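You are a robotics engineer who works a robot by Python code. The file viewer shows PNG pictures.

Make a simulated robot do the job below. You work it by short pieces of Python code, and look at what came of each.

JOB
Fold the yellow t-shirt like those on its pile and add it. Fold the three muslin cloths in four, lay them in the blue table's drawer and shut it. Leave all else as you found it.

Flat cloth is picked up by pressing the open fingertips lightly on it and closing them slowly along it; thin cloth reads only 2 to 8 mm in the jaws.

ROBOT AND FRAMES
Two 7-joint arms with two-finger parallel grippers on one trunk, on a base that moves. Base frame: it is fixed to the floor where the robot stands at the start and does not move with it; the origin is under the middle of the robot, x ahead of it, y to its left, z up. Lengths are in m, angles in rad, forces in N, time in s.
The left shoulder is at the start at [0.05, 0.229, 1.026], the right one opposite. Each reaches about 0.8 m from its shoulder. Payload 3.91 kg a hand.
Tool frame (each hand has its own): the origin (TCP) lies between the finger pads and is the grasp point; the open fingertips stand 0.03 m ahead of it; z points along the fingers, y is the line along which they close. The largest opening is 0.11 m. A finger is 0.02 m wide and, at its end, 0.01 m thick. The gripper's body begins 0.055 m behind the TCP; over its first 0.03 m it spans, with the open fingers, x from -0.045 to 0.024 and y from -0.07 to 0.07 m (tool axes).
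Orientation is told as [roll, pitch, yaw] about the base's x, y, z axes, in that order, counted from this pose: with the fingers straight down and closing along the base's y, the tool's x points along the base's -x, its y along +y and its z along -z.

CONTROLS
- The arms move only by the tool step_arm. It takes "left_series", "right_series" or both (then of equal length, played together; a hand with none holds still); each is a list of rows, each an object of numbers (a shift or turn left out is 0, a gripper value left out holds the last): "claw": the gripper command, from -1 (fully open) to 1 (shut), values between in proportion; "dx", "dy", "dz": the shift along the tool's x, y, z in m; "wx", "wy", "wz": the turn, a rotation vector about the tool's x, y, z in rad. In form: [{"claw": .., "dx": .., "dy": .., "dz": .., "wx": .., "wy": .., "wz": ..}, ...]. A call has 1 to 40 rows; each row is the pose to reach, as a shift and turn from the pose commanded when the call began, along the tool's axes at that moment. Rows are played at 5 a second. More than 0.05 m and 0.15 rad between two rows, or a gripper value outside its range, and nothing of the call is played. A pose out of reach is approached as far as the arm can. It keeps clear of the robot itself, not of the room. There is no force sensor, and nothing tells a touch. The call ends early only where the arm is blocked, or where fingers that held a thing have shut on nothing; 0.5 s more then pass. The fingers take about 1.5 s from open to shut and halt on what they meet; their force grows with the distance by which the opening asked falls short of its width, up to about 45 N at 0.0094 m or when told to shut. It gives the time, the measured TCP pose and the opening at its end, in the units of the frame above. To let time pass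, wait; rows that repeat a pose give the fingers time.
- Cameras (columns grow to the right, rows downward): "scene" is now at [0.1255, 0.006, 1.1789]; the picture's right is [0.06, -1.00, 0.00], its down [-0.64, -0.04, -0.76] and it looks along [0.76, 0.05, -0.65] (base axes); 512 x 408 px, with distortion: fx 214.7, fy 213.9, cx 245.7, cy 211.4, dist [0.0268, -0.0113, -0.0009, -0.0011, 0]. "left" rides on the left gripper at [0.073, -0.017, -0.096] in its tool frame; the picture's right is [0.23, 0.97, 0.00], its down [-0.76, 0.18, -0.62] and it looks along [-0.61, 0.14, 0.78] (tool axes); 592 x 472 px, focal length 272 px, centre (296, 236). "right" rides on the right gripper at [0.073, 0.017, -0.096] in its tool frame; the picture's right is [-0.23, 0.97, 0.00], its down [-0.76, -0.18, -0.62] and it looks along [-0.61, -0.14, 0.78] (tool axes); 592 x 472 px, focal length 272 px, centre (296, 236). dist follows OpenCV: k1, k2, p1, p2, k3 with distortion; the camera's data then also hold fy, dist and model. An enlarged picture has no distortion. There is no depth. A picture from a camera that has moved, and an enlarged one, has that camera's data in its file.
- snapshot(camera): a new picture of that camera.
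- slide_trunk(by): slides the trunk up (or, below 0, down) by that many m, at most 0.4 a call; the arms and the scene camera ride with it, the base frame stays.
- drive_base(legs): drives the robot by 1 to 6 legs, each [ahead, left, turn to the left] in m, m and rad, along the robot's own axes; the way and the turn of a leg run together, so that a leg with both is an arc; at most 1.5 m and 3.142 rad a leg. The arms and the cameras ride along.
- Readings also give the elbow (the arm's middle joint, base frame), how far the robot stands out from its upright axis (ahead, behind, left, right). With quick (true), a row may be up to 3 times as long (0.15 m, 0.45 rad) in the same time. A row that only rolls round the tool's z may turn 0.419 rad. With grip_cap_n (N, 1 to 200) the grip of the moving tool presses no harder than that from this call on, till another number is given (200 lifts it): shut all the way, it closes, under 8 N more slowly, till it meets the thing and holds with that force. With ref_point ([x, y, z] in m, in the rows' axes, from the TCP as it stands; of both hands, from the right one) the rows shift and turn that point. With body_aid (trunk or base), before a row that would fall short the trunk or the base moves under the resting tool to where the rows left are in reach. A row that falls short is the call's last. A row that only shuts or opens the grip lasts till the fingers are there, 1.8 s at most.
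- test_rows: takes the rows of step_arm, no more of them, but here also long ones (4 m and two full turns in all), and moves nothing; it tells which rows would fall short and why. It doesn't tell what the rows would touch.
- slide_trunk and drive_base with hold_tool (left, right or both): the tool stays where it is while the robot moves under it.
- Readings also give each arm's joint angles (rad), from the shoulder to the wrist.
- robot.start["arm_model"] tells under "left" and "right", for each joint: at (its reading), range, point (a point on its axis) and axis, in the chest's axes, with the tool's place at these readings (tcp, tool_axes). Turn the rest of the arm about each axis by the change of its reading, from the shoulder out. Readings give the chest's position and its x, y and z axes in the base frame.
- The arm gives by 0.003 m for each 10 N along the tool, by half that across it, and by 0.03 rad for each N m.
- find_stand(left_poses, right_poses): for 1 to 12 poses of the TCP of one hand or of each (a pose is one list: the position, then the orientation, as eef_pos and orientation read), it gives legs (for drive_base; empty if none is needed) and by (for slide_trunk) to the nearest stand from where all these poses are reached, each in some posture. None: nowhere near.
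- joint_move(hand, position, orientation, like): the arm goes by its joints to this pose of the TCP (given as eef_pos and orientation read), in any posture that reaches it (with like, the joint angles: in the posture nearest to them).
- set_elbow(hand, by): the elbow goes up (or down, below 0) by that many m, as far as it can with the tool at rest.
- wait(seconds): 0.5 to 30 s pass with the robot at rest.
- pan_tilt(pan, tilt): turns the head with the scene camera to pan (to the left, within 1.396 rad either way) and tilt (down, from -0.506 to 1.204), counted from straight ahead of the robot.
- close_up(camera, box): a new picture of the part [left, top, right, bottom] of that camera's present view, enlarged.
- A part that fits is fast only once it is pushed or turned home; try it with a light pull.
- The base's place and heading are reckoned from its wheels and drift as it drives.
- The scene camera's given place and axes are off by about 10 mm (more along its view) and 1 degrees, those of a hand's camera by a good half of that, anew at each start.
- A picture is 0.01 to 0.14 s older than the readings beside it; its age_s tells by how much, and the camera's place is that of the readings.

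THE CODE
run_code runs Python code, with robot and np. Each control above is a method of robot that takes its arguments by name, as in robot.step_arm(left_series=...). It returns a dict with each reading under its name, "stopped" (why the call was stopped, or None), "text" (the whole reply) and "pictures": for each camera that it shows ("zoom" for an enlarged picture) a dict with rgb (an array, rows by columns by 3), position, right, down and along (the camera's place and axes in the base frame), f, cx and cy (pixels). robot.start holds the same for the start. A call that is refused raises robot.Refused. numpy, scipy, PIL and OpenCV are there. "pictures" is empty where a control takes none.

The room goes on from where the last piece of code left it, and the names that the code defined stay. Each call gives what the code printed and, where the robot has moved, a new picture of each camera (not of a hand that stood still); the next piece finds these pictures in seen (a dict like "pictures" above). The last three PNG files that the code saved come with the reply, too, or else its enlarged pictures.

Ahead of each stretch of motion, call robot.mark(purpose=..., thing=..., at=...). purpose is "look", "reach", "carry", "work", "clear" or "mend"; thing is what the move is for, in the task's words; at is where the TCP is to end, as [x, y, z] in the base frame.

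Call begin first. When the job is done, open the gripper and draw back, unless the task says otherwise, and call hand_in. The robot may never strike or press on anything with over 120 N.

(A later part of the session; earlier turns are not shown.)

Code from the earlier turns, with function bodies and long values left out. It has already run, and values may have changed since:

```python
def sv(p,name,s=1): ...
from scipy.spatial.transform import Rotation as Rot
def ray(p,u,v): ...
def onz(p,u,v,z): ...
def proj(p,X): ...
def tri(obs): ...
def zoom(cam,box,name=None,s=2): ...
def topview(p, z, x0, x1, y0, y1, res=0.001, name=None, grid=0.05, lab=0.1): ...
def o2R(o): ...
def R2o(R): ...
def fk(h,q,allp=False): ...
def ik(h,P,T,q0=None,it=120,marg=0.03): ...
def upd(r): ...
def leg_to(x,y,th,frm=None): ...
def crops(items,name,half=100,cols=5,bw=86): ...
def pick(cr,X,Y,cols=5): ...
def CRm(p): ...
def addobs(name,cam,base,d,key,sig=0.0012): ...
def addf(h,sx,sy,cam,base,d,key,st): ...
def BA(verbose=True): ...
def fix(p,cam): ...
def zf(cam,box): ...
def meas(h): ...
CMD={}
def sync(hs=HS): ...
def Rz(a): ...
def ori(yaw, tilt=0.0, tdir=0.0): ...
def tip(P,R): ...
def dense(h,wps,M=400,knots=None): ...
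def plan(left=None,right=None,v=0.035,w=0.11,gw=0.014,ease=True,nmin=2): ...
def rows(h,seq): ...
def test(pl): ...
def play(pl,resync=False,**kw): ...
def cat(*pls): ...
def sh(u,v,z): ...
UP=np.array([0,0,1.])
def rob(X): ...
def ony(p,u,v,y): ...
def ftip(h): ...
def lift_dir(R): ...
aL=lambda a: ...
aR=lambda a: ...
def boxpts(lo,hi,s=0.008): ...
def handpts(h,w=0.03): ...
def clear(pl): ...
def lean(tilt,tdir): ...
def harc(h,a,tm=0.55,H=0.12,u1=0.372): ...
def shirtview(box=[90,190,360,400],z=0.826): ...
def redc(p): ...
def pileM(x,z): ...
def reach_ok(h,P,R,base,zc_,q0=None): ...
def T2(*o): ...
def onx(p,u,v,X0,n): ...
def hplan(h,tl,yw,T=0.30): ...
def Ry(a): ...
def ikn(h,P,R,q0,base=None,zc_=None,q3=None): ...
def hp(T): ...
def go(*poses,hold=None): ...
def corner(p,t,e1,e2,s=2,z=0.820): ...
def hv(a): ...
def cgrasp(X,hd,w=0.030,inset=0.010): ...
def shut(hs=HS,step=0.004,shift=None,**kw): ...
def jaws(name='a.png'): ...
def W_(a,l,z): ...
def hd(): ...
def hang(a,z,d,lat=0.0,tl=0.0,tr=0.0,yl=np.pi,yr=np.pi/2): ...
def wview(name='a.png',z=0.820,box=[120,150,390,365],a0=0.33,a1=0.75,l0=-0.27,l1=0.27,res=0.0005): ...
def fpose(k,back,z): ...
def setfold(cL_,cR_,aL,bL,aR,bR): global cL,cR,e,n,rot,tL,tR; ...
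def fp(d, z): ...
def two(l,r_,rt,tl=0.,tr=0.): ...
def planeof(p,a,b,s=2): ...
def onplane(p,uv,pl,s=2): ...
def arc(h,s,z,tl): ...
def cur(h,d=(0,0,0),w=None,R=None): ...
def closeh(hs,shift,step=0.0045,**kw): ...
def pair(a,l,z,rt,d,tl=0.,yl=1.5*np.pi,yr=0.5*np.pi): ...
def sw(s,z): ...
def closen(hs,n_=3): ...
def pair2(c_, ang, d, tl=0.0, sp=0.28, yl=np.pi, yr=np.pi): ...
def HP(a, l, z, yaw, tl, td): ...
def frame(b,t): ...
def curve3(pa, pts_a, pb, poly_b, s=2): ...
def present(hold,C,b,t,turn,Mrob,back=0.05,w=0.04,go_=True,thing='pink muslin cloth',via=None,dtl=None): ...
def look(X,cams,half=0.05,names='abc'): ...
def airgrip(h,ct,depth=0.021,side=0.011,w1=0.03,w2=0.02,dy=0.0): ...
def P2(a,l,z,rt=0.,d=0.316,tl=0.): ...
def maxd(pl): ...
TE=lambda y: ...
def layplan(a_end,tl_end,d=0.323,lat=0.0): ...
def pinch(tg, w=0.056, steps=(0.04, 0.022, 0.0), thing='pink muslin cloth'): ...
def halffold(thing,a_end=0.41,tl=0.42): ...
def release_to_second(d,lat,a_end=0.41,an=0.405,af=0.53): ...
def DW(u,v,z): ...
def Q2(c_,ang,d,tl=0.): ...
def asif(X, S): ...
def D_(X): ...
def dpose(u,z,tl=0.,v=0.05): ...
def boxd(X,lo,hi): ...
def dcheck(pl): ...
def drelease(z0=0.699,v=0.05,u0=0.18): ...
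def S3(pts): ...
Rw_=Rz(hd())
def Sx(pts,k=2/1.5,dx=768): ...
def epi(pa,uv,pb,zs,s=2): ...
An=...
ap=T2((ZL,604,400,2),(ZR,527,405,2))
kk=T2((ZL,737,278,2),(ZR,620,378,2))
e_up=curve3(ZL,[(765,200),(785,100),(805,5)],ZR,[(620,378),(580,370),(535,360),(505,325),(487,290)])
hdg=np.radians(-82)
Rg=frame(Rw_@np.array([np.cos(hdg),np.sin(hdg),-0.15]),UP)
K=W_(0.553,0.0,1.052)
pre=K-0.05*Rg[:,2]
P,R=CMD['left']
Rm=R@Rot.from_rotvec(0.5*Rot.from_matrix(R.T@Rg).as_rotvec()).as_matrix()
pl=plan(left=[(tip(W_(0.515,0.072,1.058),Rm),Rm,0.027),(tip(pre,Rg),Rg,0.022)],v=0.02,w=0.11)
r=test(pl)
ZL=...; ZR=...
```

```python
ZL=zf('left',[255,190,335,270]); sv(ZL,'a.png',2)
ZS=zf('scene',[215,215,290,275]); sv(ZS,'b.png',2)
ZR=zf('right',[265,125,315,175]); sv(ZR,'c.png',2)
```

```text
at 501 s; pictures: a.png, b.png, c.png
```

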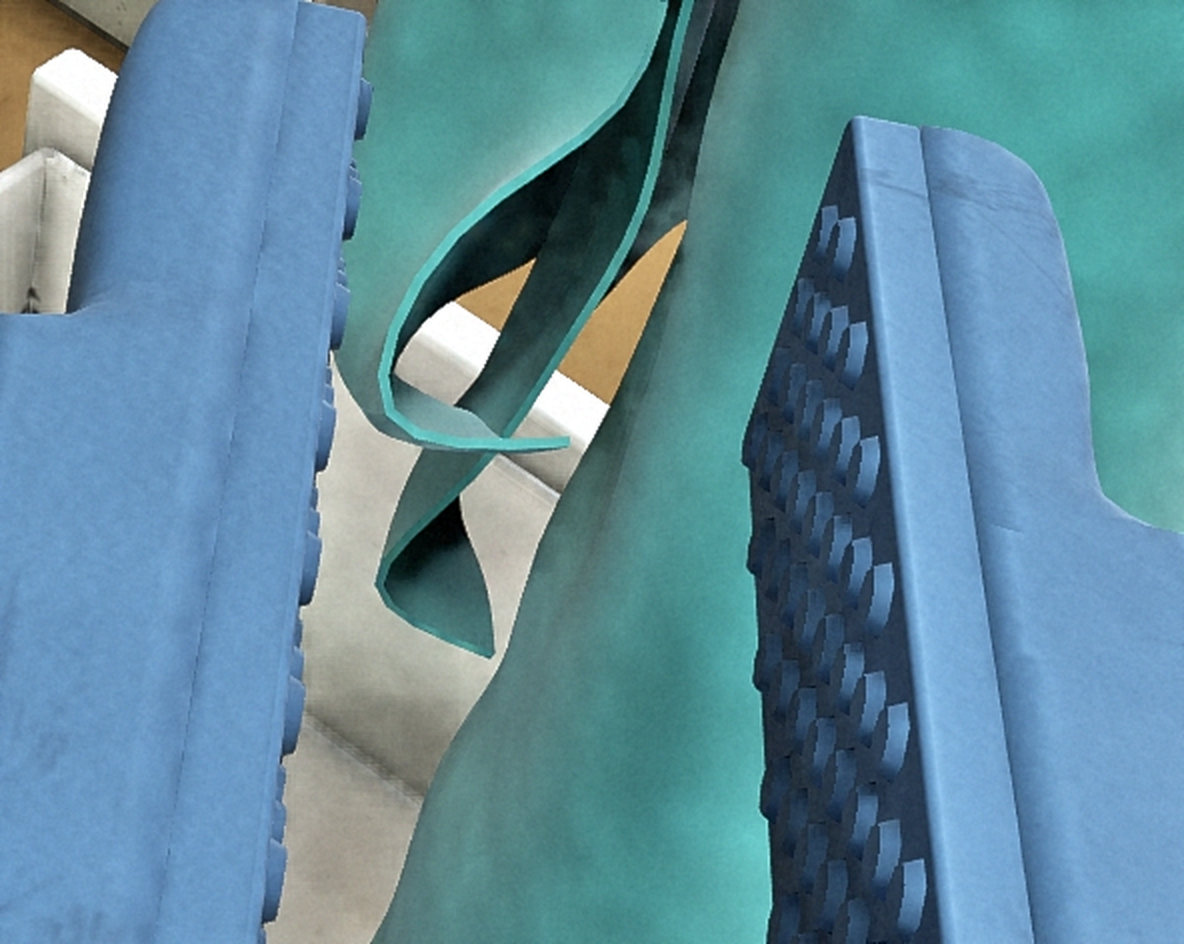

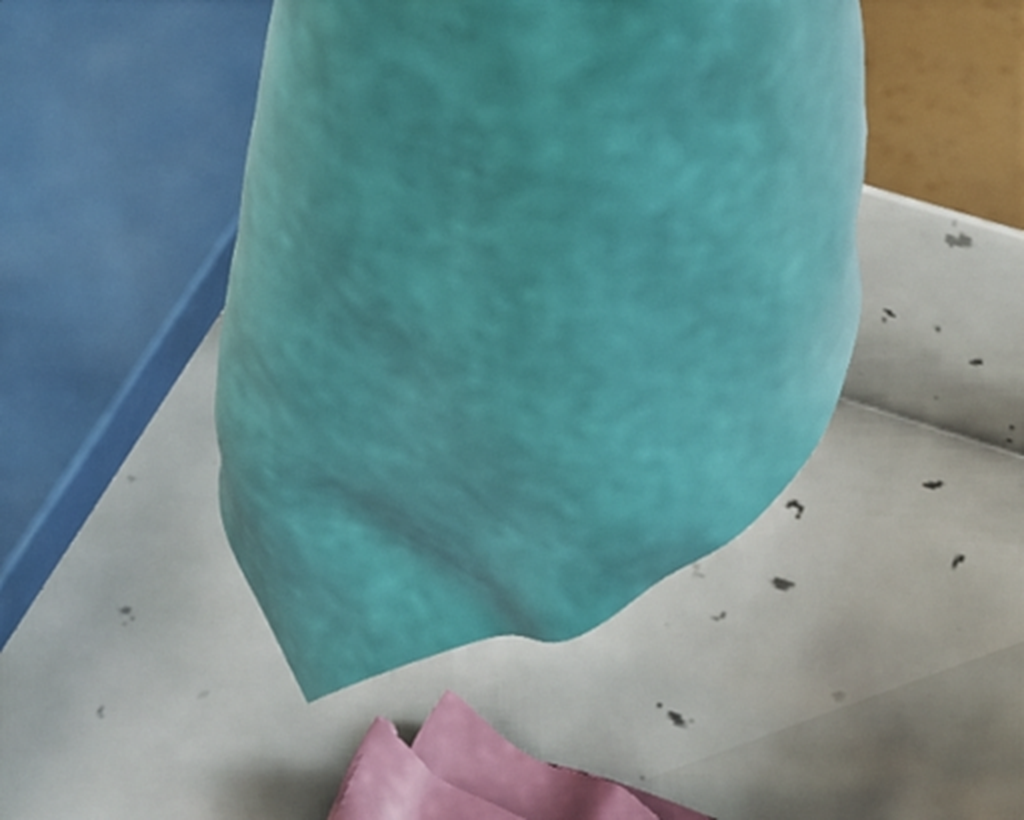

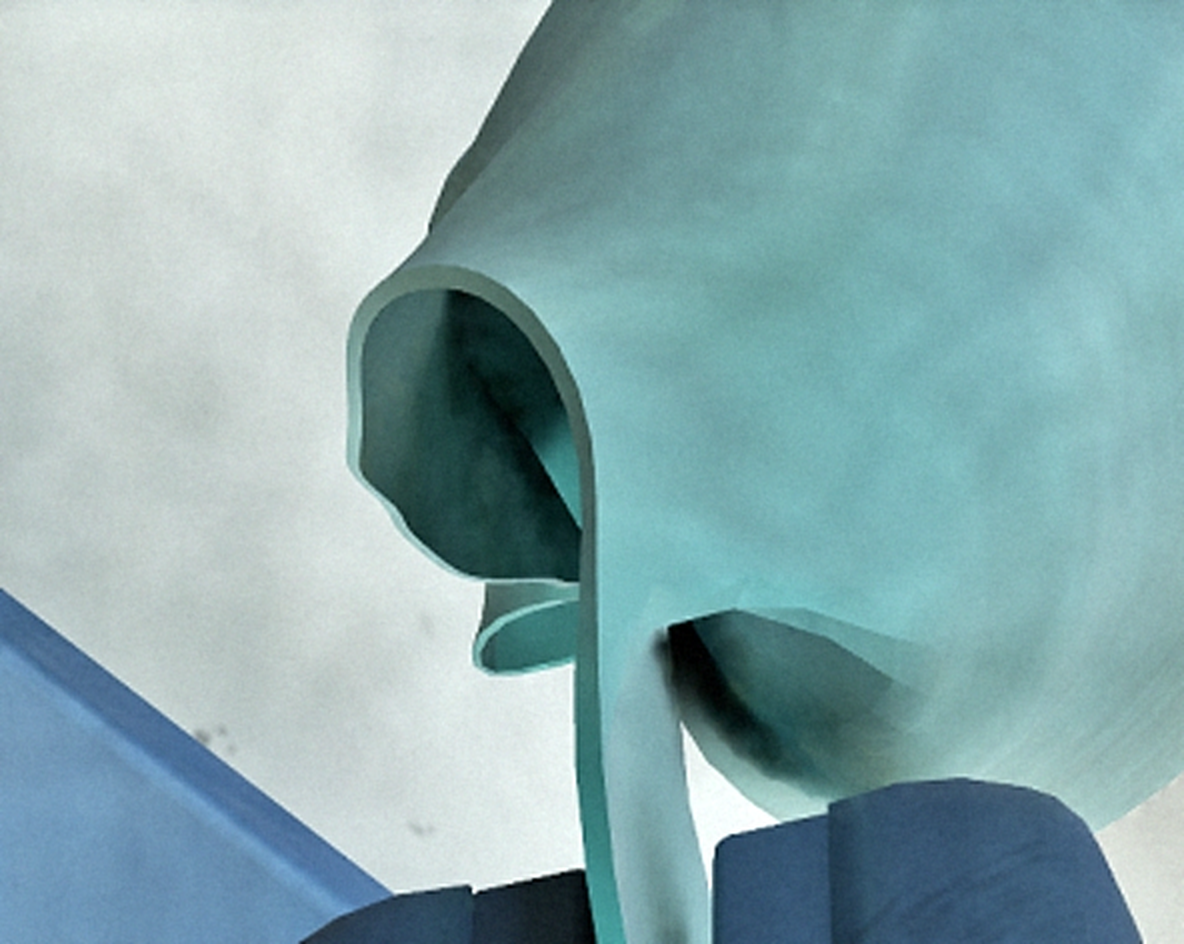

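```python
ap=T2((ZL,383,385,2),(ZR,476,655,2)); print('A apex',rob(ap))
M1=ftip('right'); M0=W_(0.47,-0.03,1.295); Q=Rz(-2.7)
for nm,uv in[('C tip',(492,657)),('C apex',(380,585)),('C cross',(505,445)),('A tip',(570,442))]:
    for z in(0.95,0.96,0.97,0.98,0.99,1.0):
        X=onz(ZL,uv[0]/2,uv[1]/2,z); print(nm,rob(X).round(3),round(np.linalg.norm(X-M1),3))
print('earlier ray, turned:')
for a in[(0.455,-0.025,0.95),(0.448,-0.025,0.96),(0.44,-0.024,0.97),(0.432,-0.024,0.98)]:
    X=M1+Q@(W_(*a)-M0); print(rob(X).round(3),(proj(ZL,X)*2).round())
X=M1+Q@(W_(0.427,-0.040,1.012)-M0); print('A apex predicted',rob(X))
```

```text
[0.619  0.213  1.0143] [0.0014 0.0014]
A apex [0.5549 0.0145 1.0143]
C tip [ 0.54  -0.021  0.95 ] 0.344
C tip [ 0.54  -0.013  0.96 ] 0.334
C tip [ 0.54  -0.004  0.97 ] 0.324
C tip [0.541 0.005 0.98 ] 0.314
C tip [0.541 0.014 0.99 ] 0.305
C tip [0.541 0.023 1.   ] 0.296
C apex [ 0.551 -0.026  0.95 ] 0.345
C apex [ 0.551 -0.017  0.96 ] 0.335
C apex [ 0.551 -0.008  0.97 ] 0.324
C apex [0.55  0.001 0.98 ] 0.315
C apex [0.55 0.01 0.99] 0.305
C apex [0.55  0.019 1.   ] 0.296
C cross [ 0.544 -0.047  0.95 ] 0.346
C cross [ 0.544 -0.037  0.96 ] 0.335
C cross [ 0.544 -0.027  0.97 ] 0.324
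C cross [ 0.544 -0.017  0.98 ] 0.314
C cross [ 0.544 -0.007  0.99 ] 0.304
C cross [0.544 0.003 1.   ] 0.294
A tip [ 0.538 -0.05   0.95 ] 0.346
A tip [ 0.538 -0.04   0.96 ] 0.335
A tip [ 0.539 -0.03   0.97 ] 0.324
A tip [ 0.539 -0.02   0.98 ] 0.314
A tip [ 0.54 -0.01  0.99] 0.304
A tip [0.54 0.   1.  ] 0.294
earlier ray, turned:
[ 0.536 -0.008  0.948] [[501. 796.]]
[ 0.542 -0.005  0.958] [[447. 730.]]
[ 0.55  -0.003  0.968] [[373. 651.]]
[0.557 0.001 0.978] [[297. 576.]]
A apex predicted [0.5546 0.0174 1.01  ]
at 501 s; pictures: none, as the robot has not moved
```

```python
hdg=np.radians(-112); Rg=frame(Rw_@np.array([np.cos(hdg),np.sin(hdg),-0.12]),UP)
Cc=W_(0.547,-0.003,0.981); pre=Cc-0.035*Rg[:,2]
pl=plan(left=[(tip(pre-0.015*Rg[:,2]+0.02*UP,Rg),Rg,0.022),(tip(pre,Rg),Rg,0.022)],v=0.02,w=0.11); r=test(pl); c_=clear(pl); dcheck(pl)
if 'every row' in r['text']:
    play(pl); ZL0=ZL; ZL,ZS=look(W_(0.545,-0.003,0.985),['left','scene'],half=0.04)
```

```text
8 rows: left hand would fall short: row 6, 7, 8 (row 6: the arm is stretched; short by 0.014 m and 0.087 rad; the last pose is in reach with the trunk moved by -0.1 m; with body_aid the robot looks for a place from which the rows are in reach)
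hand-hand min 0.183 (end 0.236), lowest body z 0.951
{'table': np.float64(0.132), 'front': np.float64(0.29), 'near': np.float64(0.223), 'far': np.float64(0.208), 'floor': np.float64(0.266)}
at 501 s; pictures: scene
```

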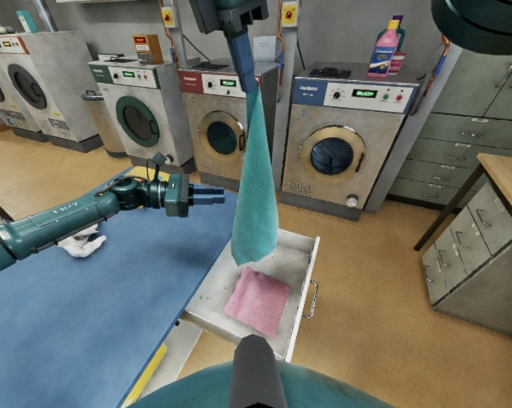

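```python
Q=Rz(0.38); M2=W_(0.495,-0.02,1.293); Rh=Q@CMD['right'][1]
Cc=M2+Q@(W_(0.547,-0.003,0.981)-M1); Rg=Q@Rg; pre=Cc-0.04*Rg[:,2]; print(rob(Cc),rob(pre))
Mm=(M1+M2)/2; Rhm=Rz(0.19)@CMD['right'][1]
pl=plan(left=[(tip(pre-0.018*Rg[:,2]+0.03*UP+0.01*hv(hd()),Rg),Rg,0.022),(tip(pre,Rg),Rg,0.022)],right=[(tip(Mm,Rhm),Rhm,0.0),(tip(M2,Rh),Rh,0.0)],v=0.012,w=0.05); r=test(pl); c_=clear(pl); dcheck(pl)
if 'every row' in r['text']: play(pl)
```

```text
[ 0.5175 -0.0035  0.981 ] [0.5176 0.0362 0.9858]
10 rows: every row is in reach
hand-hand min 0.185 (end 0.238), lowest body z 0.951
{'table': np.float64(0.132), 'front': np.float64(0.276), 'near': np.float64(0.188), 'far': np.float64(0.261), 'floor': np.float64(0.266)}
left pos [0.6556 0.2656 0.9902] err [-0.0003  0.0009  0.0009] rot [0.0022 0.0036 0.0024] w 0.022 q [0.972, 0.649, -1.307, 1.244, -0.382, 0.977, -1.796] elb [0.8921, 0.6079, 1.0959]
right pos [0.5698 0.2665 1.3232] err [-0.001  -0.0004  0.0015] rot [ 0.0008 -0.0056 -0.0039] w 0.0018 q [2.271, 0.038, -1.756, 1.089, -1.18, 1.82, 1.738] elb [0.309, 0.3889, 1.4341]
t 503.5 chest [0.4266, 0.7343, 1.2373]
at 504 s; pictures: scene, right, left
```

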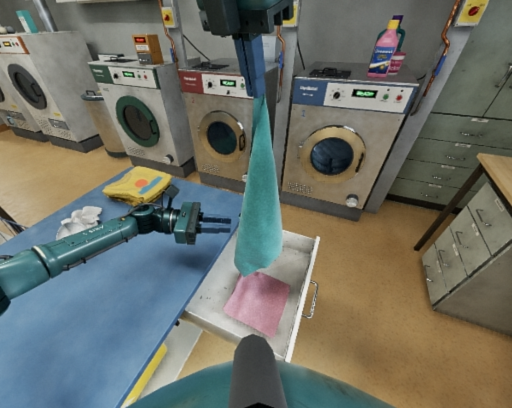

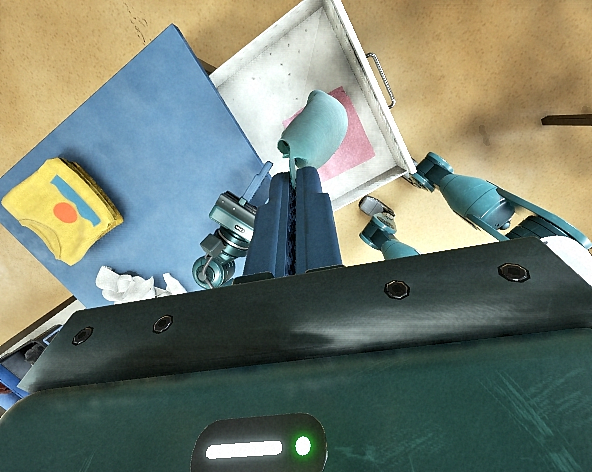

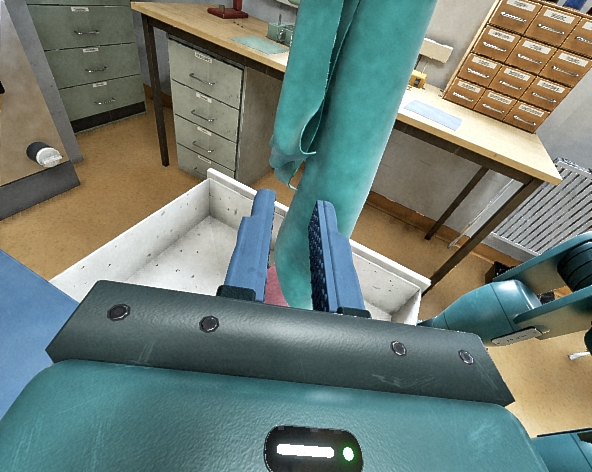

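```python
ZL,ZS,ZR=look(Cc,['left','scene','right'],half=0.04)
```

```text
at 504 s; pictures: a.png, b.png, c.png
```

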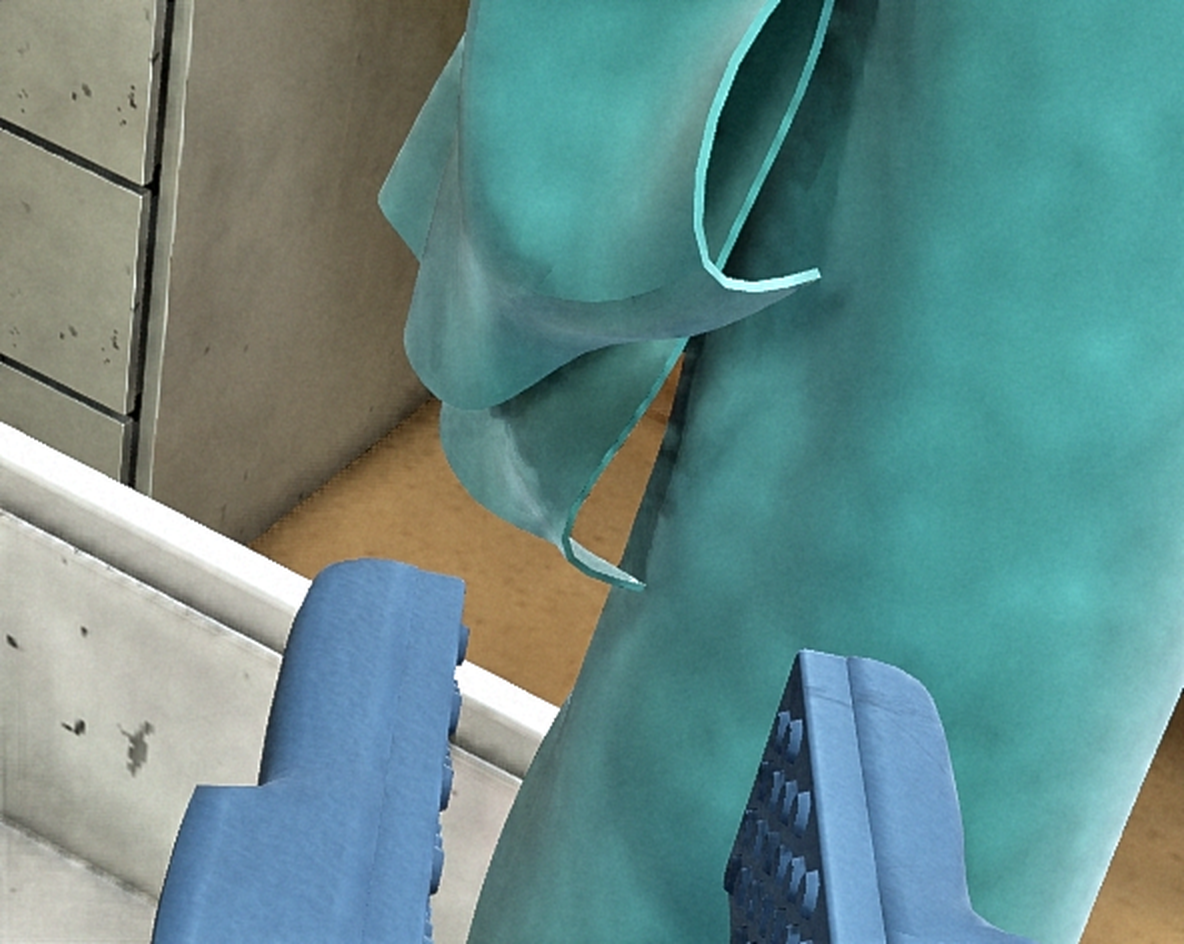

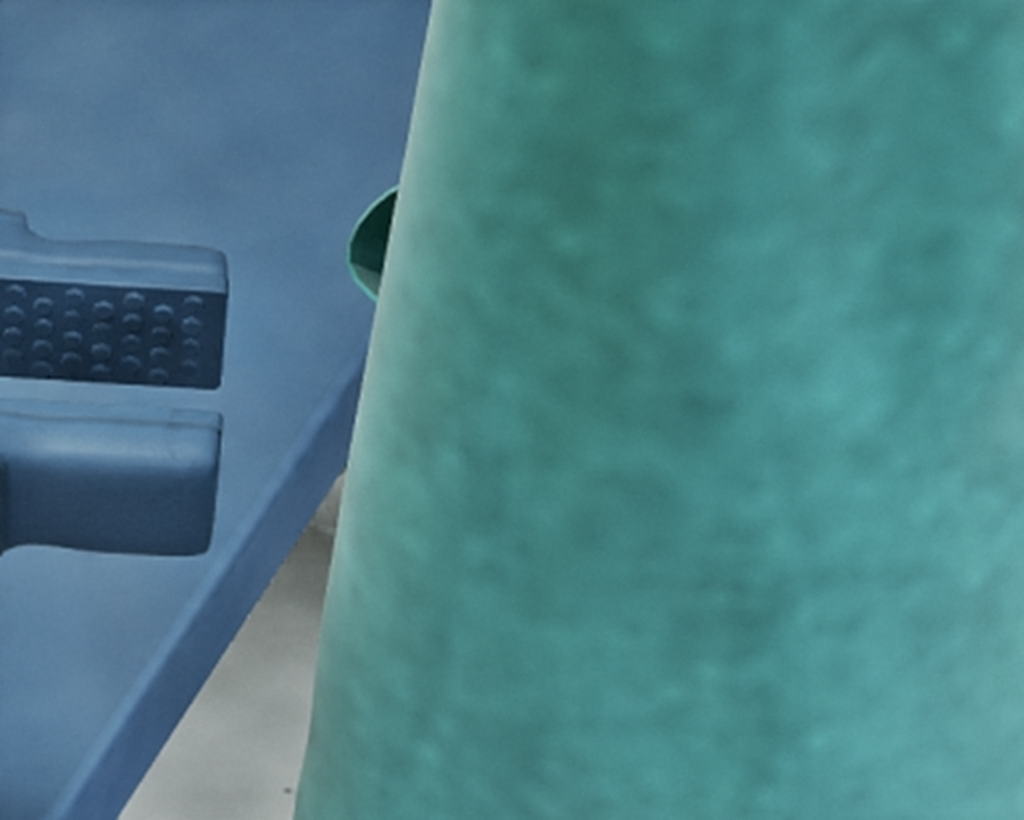

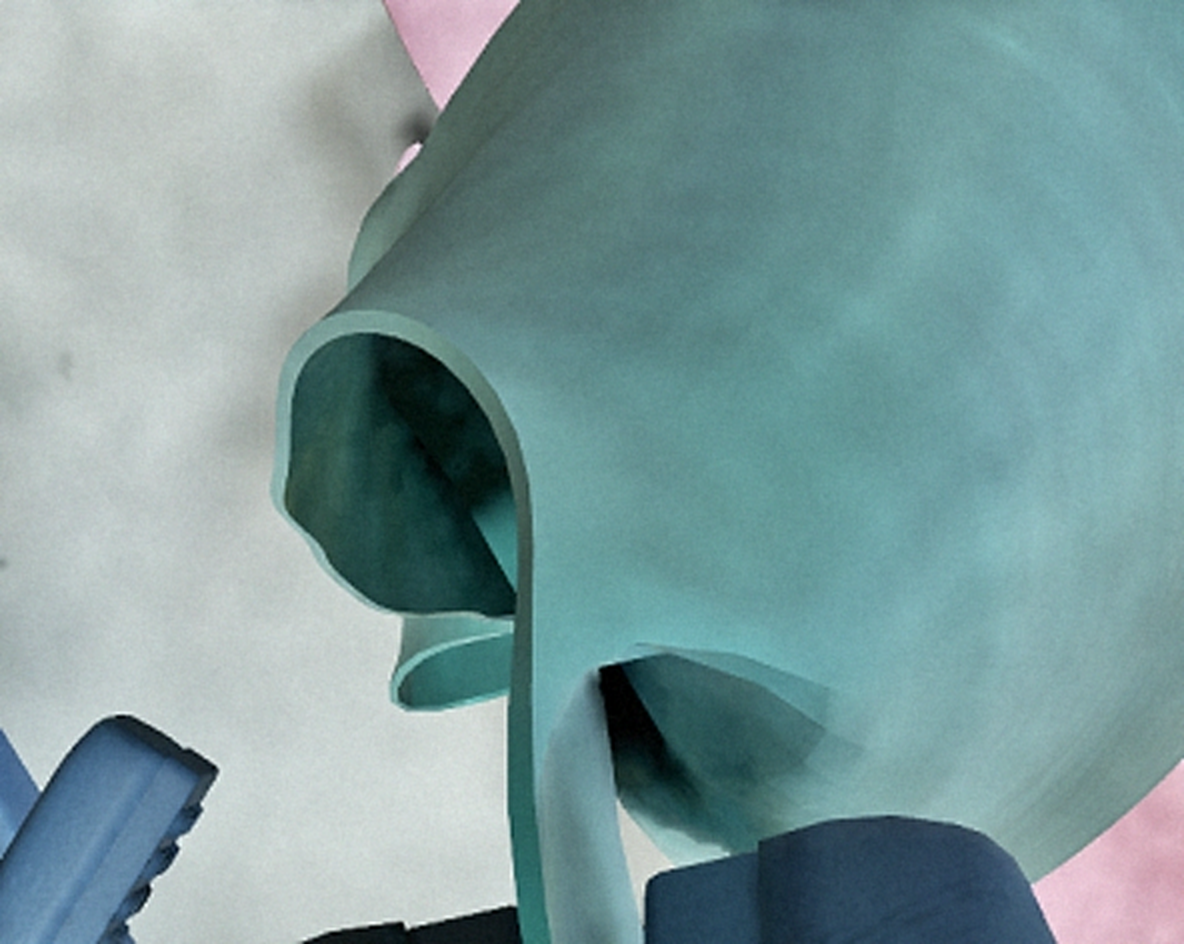

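```python
ap2=T2((ZL,703,245,2),(ZS,350,260,2),(ZR,395,695,2)); print('A apex',rob(ap2),rob(M2+Q@(ap-M1)))
ZL1=ZL0 if 'ZL1' not in globals() else ZL1
def moved(p,Q,a0,a1):
    q=dict(p); q['position']=a1+Q@(np.array(p['position'])-a0)
    for k in('right','down','along'): q[k]=Q@np.array(p[k])
    return q
print(type(ZL0),np.round(rob(ZL0['position']),3),ZL0['f'])
```

```text
[0.6101 0.2488 1.0132] [0.002  0.0022 0.0028]
A apex [0.5182 0.0175 1.0132] [0.5183 0.0157 1.0143]
Traceback (most recent call last):
  File "code192", line 3, in <module>
    ZL1=ZL0 if 'ZL1' not in globals() else ZL1
        ^^^
NameError: name 'ZL0' is not defined
at 504 s; pictures: none, as the robot has not moved
```

```python
def cross2(o1,d1,o2,d2):
    d1=d1/np.linalg.norm(d1); d2=d2/np.linalg.norm(d2); t=np.linalg.lstsq(np.stack([d1,-d2],1),o2-o1,rcond=None)[0]; a,b=o1+t[0]*d1,o2+t[1]*d2; return b,np.linalg.norm(a-b)
P,R=meas('left'); mv=lambda X:ap2+Q@(X-ap)
for nm,a,b,uv in[('C tip',(0.540,-0.021,0.95),(0.541,0.023,1.0),(644,587)),('C apex',(0.551,-0.026,0.95),(0.550,0.019,1.0),(567,548)),('A tip',(0.538,-0.05,0.95),(0.540,0.0,1.0),(820,273))]:
    a,b=mv(W_(*a)),mv(W_(*b)); X,er=cross2(a,b-a,*ray(ZL,uv[0]/2,uv[1]/2)); print(nm,rob(X),round(er,4),'tool',R.T@(X-P))
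for uv in[(350,470),(320,650),(380,290)]: print('nose lateral',[rob(onz(ZS,uv[0]/2,uv[1]/2,z)).round(3) for z in(0.98,1.0)])
for uv in[(620,570),(680,370),(560,720)]:
    o,d=ray(ZL,uv[0]/2,uv[1]/2); print([ (R.T@(o+d*t-P)).round(3) for t in(0.165,0.18,0.195)])
```

```text
C tip [ 0.5108 -0.0026  0.9719] 0.0005 tool [-0.0102  0.0058  0.0703]
C apex [0.5189 0.0032 0.9783] 0.0005 tool [-0.0045 -0.0022  0.0638]
A tip [0.5067 0.008  1.0099] 0.0008 tool [0.0263 0.01   0.0554]
nose lateral [array([0.508, 0.02 , 0.98 ]), array([0.489, 0.019, 1.   ])]
nose lateral [array([0.475, 0.023, 0.98 ]), array([0.457, 0.022, 1.   ])]
nose lateral [array([0.544, 0.016, 0.98 ]), array([0.523, 0.015, 1.   ])]
[array([0.006, 0.   , 0.043]), array([-0.001,  0.002,  0.056]), array([-0.009,  0.003,  0.07 ])]
[array([0.019, 0.001, 0.05 ]), array([0.013, 0.003, 0.063]), array([0.007, 0.005, 0.077])]
[array([-0.004, -0.002,  0.038]), array([-0.013, -0.001,  0.05 ]), array([-0.021,  0.001,  0.063])]
at 504 s; pictures: none, as the robot has not moved
```

```python
ZL=zf('left',[255,70,375,195]); sv(ZL,'a.png',2)
P,R=meas('left'); print('apex',R.T@(ap2-P))
for nm,X in[('kink',mv(W_(0.5519-0.0098,0.0018+0.0045,1.0328+0.0048))),('up1',mv(W_(0.5411,0.004,1.06))),('C edge',mv(W_(0.544,-0.003,0.995)))]:
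    print(nm,R.T@(X-P),proj(ZL,X)*2)
print(proj(ZL,ap2)*2)
```

```text
apex [ 0.0285 -0.0014  0.0455]
kink [0.0531 0.0075 0.0551] [[700.669  264.2022]]
up1 [0.0757 0.0076 0.055 ] [[ 812.2849 -108.5451]]
C edge [0.0117 0.0021 0.068 ] [[481.8583 711.4129]]
[[493.5505 619.6583]]
at 504 s; pictures: a.png
```

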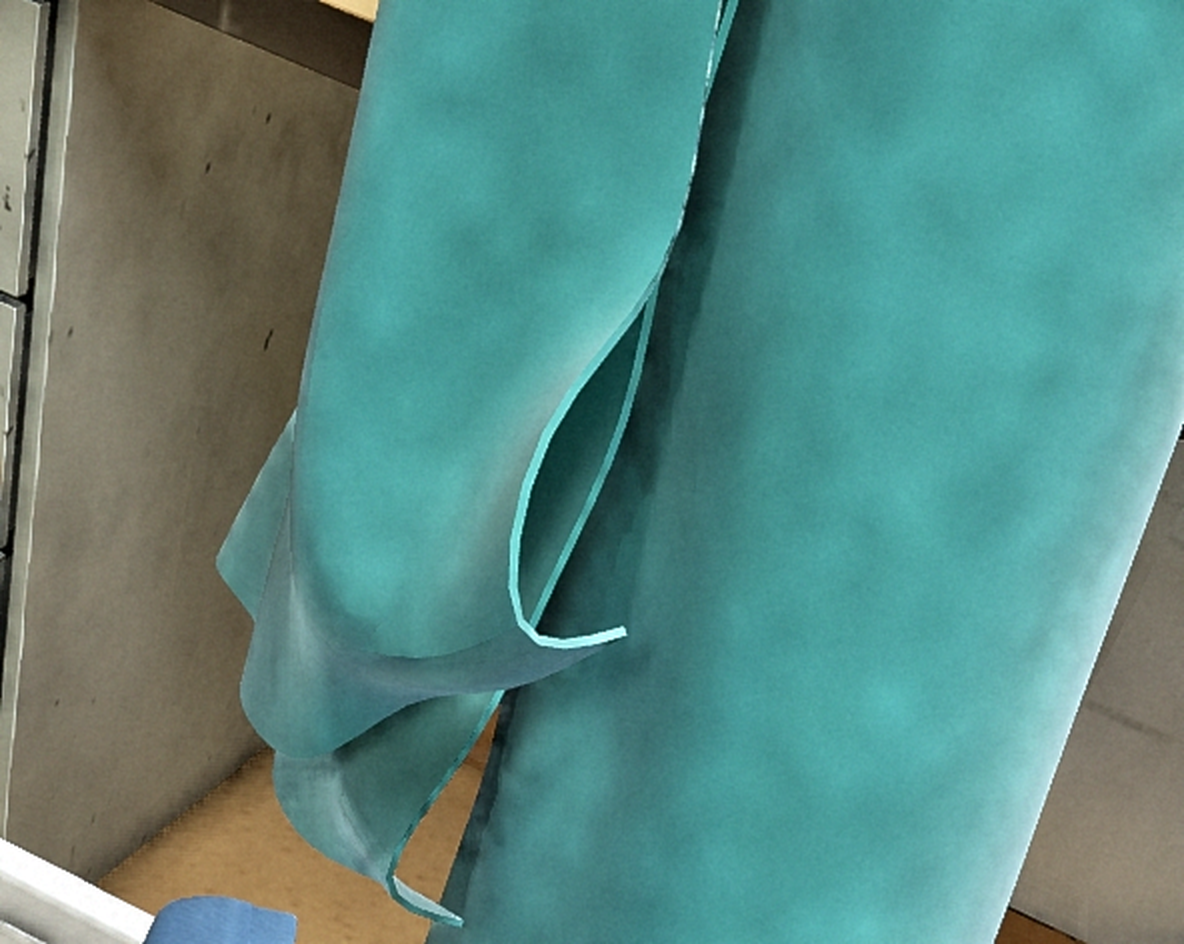

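```python
P,R=CMD['left']
pl=plan(left=[(P+R@np.array([0.034,-0.009,0.0]),R,0.036),(P+R@np.array([0.041,-0.010,0.012]),R,0.036),(P+R@np.array([0.041,-0.010,0.040]),R,0.036)],v=0.009); r=test(pl); c_=clear(pl)
if 'every row' in r['text']: play(pl)
```

```text
11 rows: every row is in reach
hand-hand min 0.184 (end 0.184), lowest body z 0.955
left pos [0.6162 0.2412 1.0267] err [-0.0005  0.0001  0.0014] rot [0.0043 0.0022 0.0025] w 0.0352 q [1.045, 0.578, -1.314, 1.278, -0.424, 0.887, -1.682] elb [0.8801, 0.5841, 1.1061]
t 506.6 chest [0.4266, 0.7343, 1.2373]
at 507 s; pictures: scene, left
```

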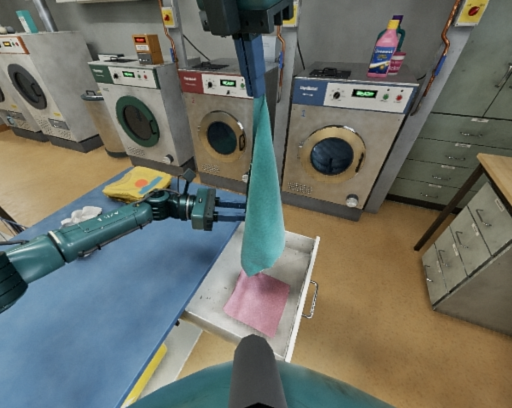

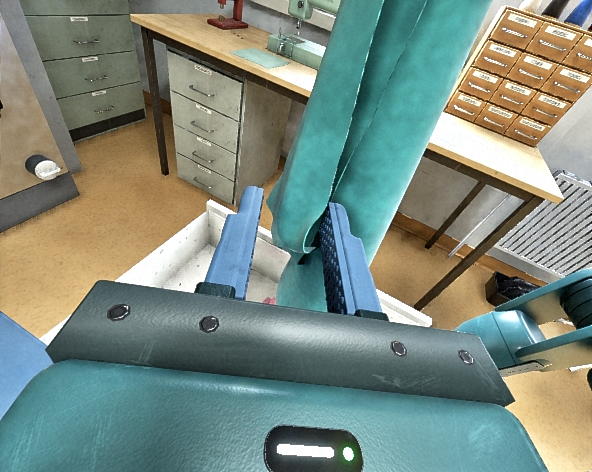

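```python
ZL,ZR,ZS=look(ftip('left'),['left','right','scene'],half=0.04)
```

```text
at 507 s; pictures: a.png, b.png, c.png
```

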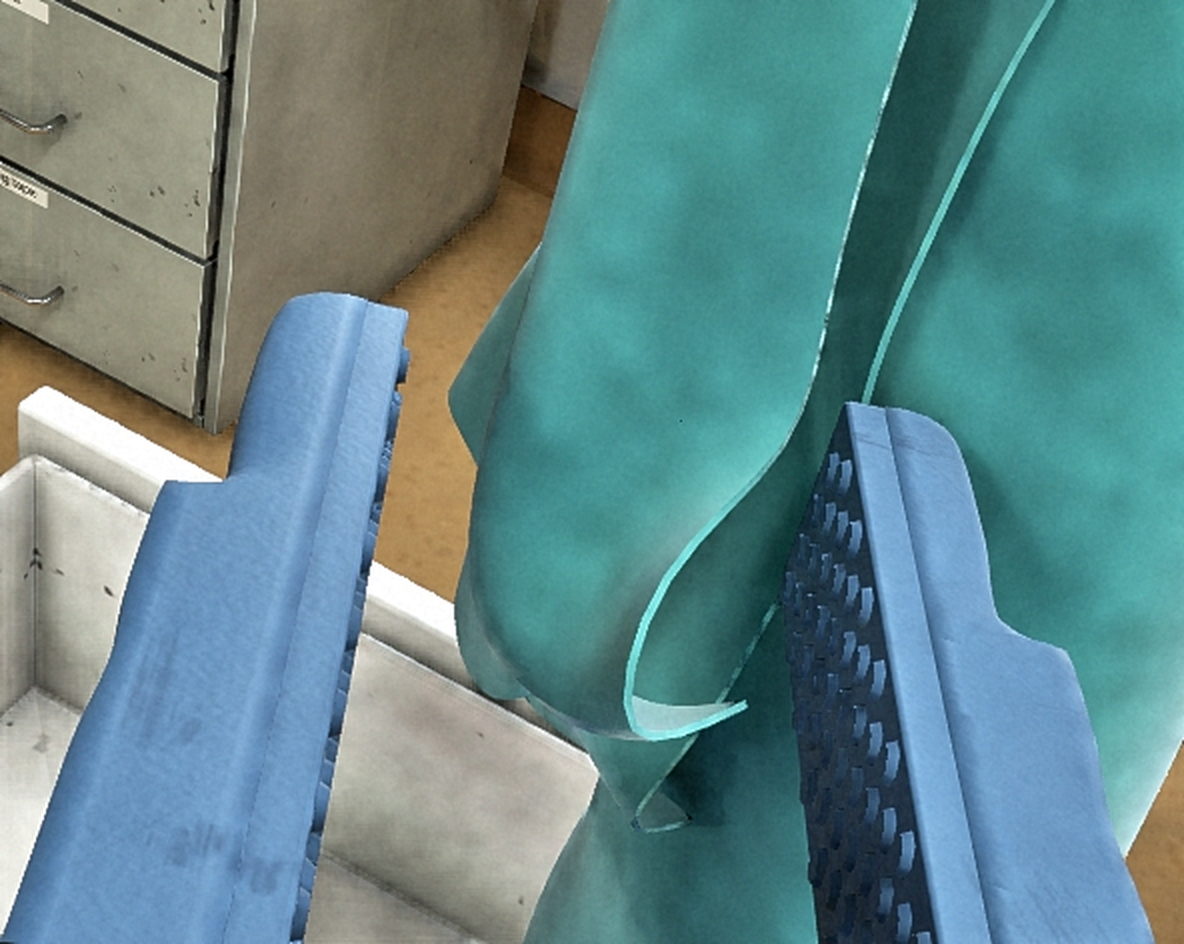

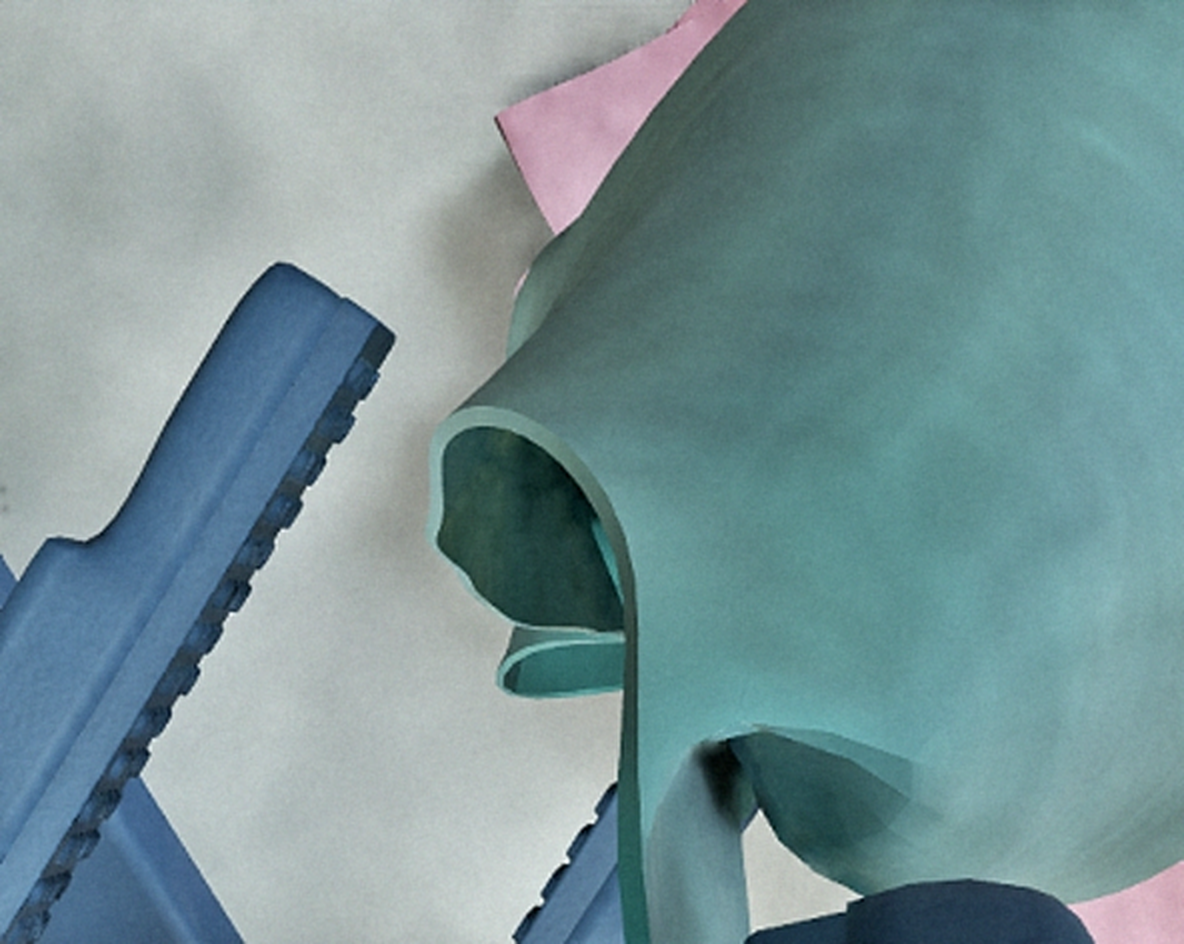

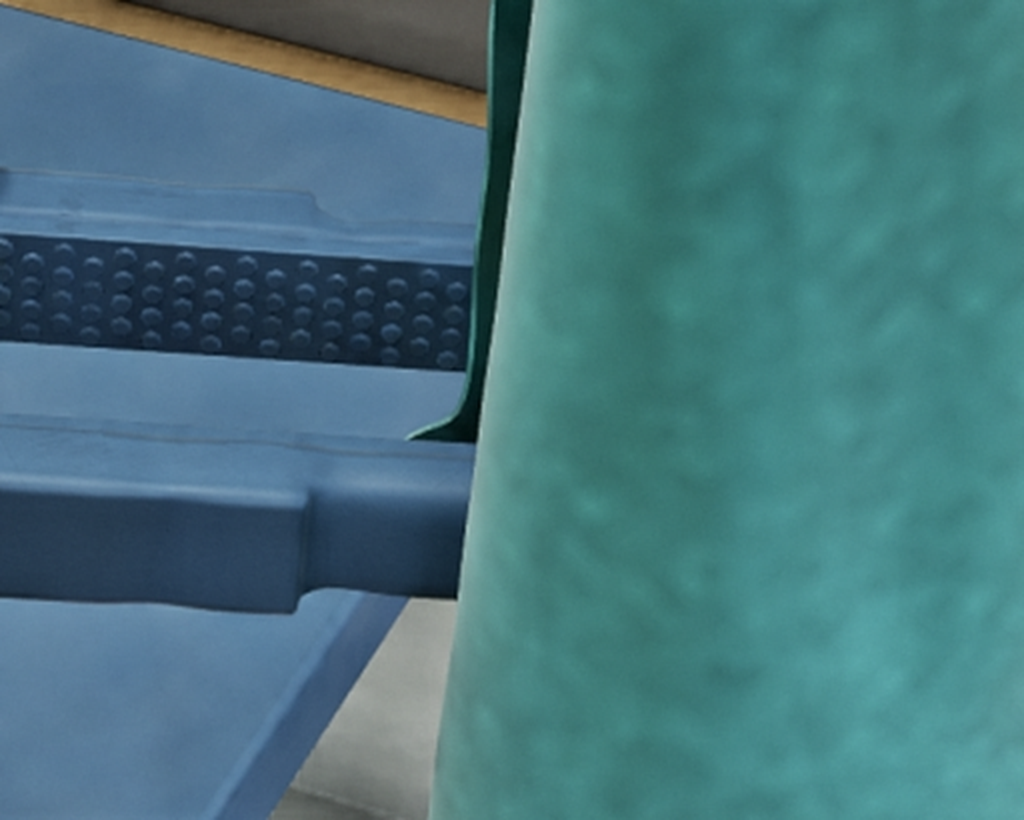

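```python
P,R=meas('left')
X=T2((ZL,628,705,2),(ZR,498,680,2)); print('apex',R.T@(X-P))
X=T2((ZL,790,435,2),(ZS,462,410,2)); print('kink',R.T@(X-P))
e_up=curve3(ZS,[(470,350),(483,220),(490,50)],ZL,[(790,435),(815,370),(835,260),(865,140),(912,5)]); print((e_up-P)@R)
```

```text
[0.6062 0.2409 1.0158] [0.0019 0.0019]
apex [-0.0097  0.0029  0.0108]
[0.5921 0.2469 1.0351] [0.0012 0.0012]
kink [0.0107 0.0131 0.0199]
[[0.0192 0.0123 0.0195]
 [0.0393 0.0103 0.0191]
 [0.0538 0.0051 0.0153]]
at 507 s; pictures: none, as the robot has not moved
```

```python
P,R=CMD['left']
pl=plan(left=[(P+R@np.array([0.005,-0.009,0.007]),R,0.030),(P+R@np.array([0.010,-0.012,0.012]),R,0.018),(P+R@np.array([0.012,-0.010,0.013]),R,0.013)],v=0.006,gw=0.005); r=test(pl)
if 'every row' in r['text']: play(pl)
```

```text
7 rows: every row is in reach
left pos [0.6057 0.227  1.0368] err [-0.0006 -0.0001  0.0012] rot [-0.0018  0.0001  0.0001] w 0.0112 q [1.075, 0.532, -1.314, 1.237, -0.435, 0.885, -1.662] elb [0.8709, 0.5699, 1.11]
t 509.2 chest [0.4265, 0.7343, 1.2373]
at 509 s; pictures: scene, left
```

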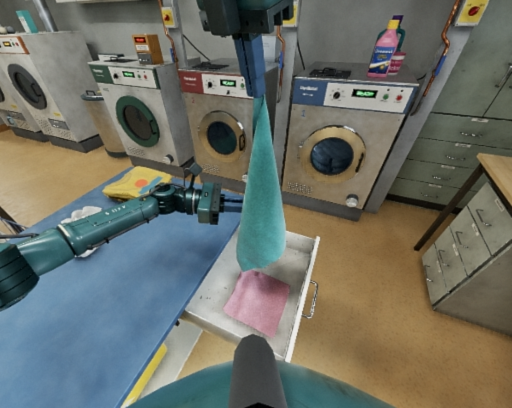

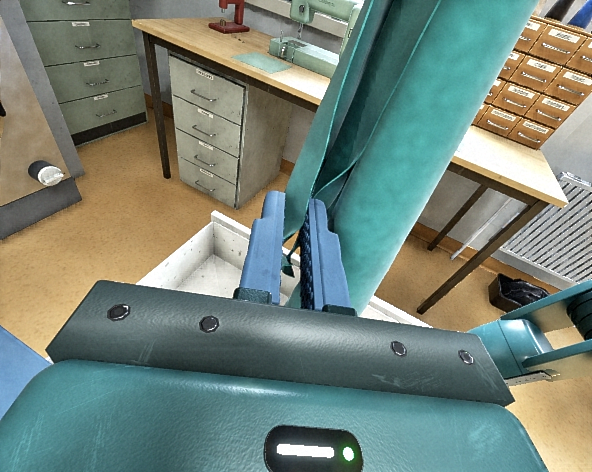

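```python
ZL,ZR,ZS=look(ftip('left')-0.01*UP,['left','right','scene'],half=0.04)
```

```text
at 510 s; pictures: a.png, b.png, c.png
```

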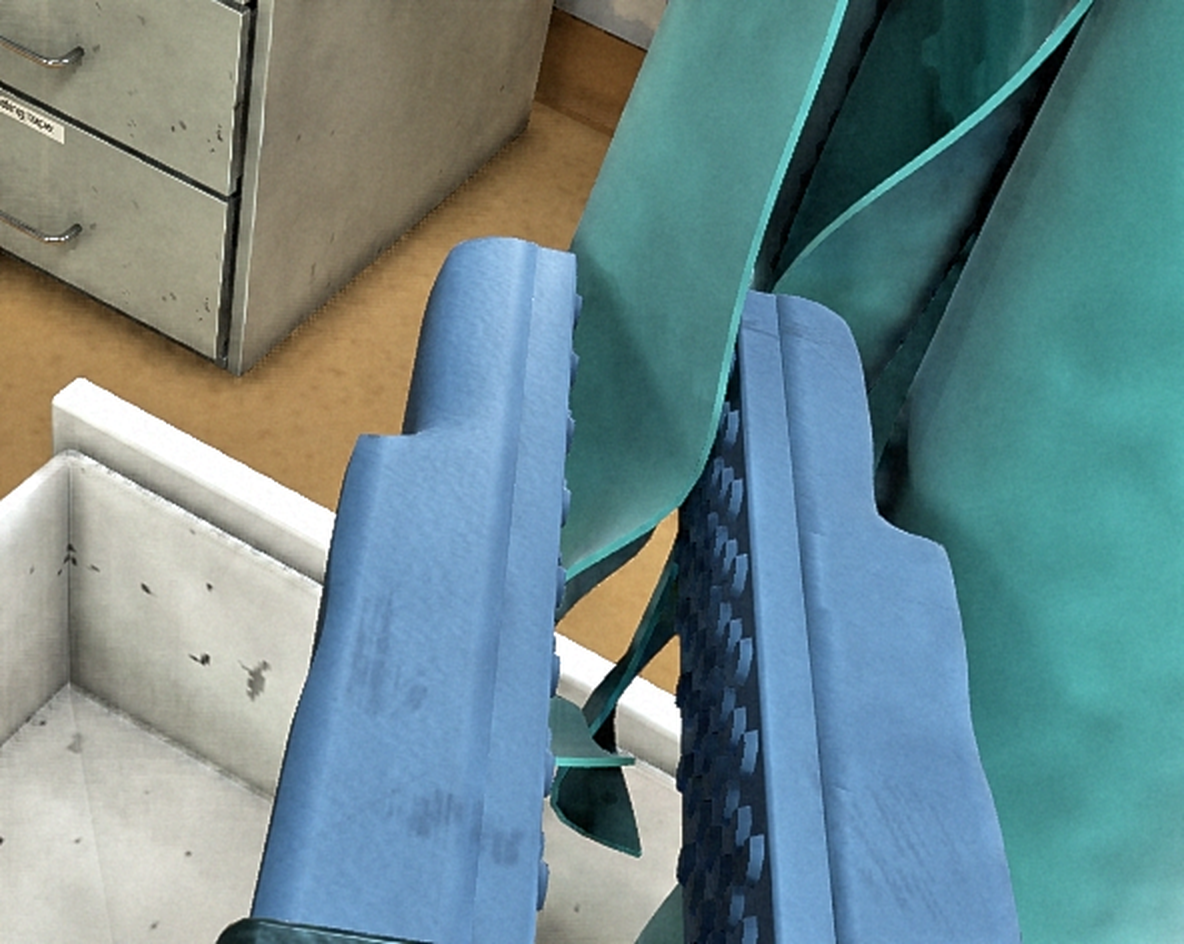

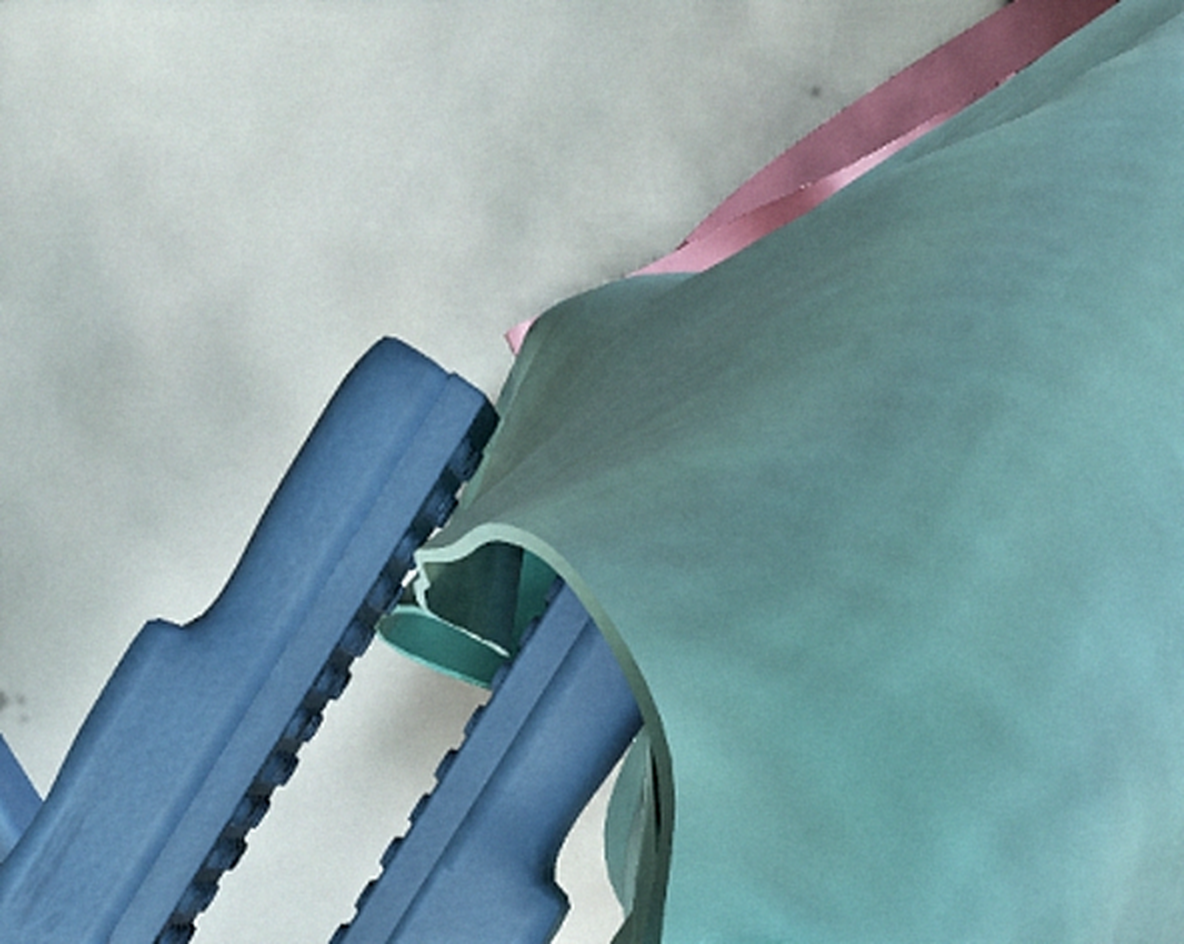

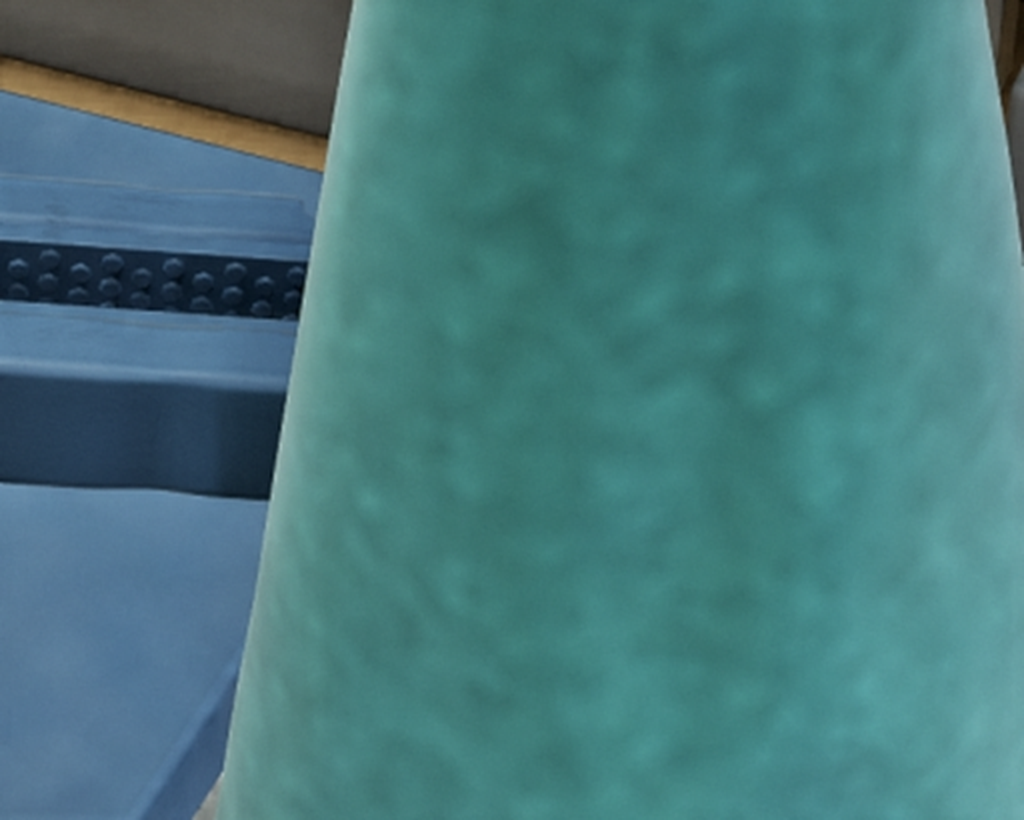

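```python
import inspect
look(ftip('left'),('left','right','scene'),0.09)
```

```text
at 510 s; pictures: a.png, b.png, c.png
```

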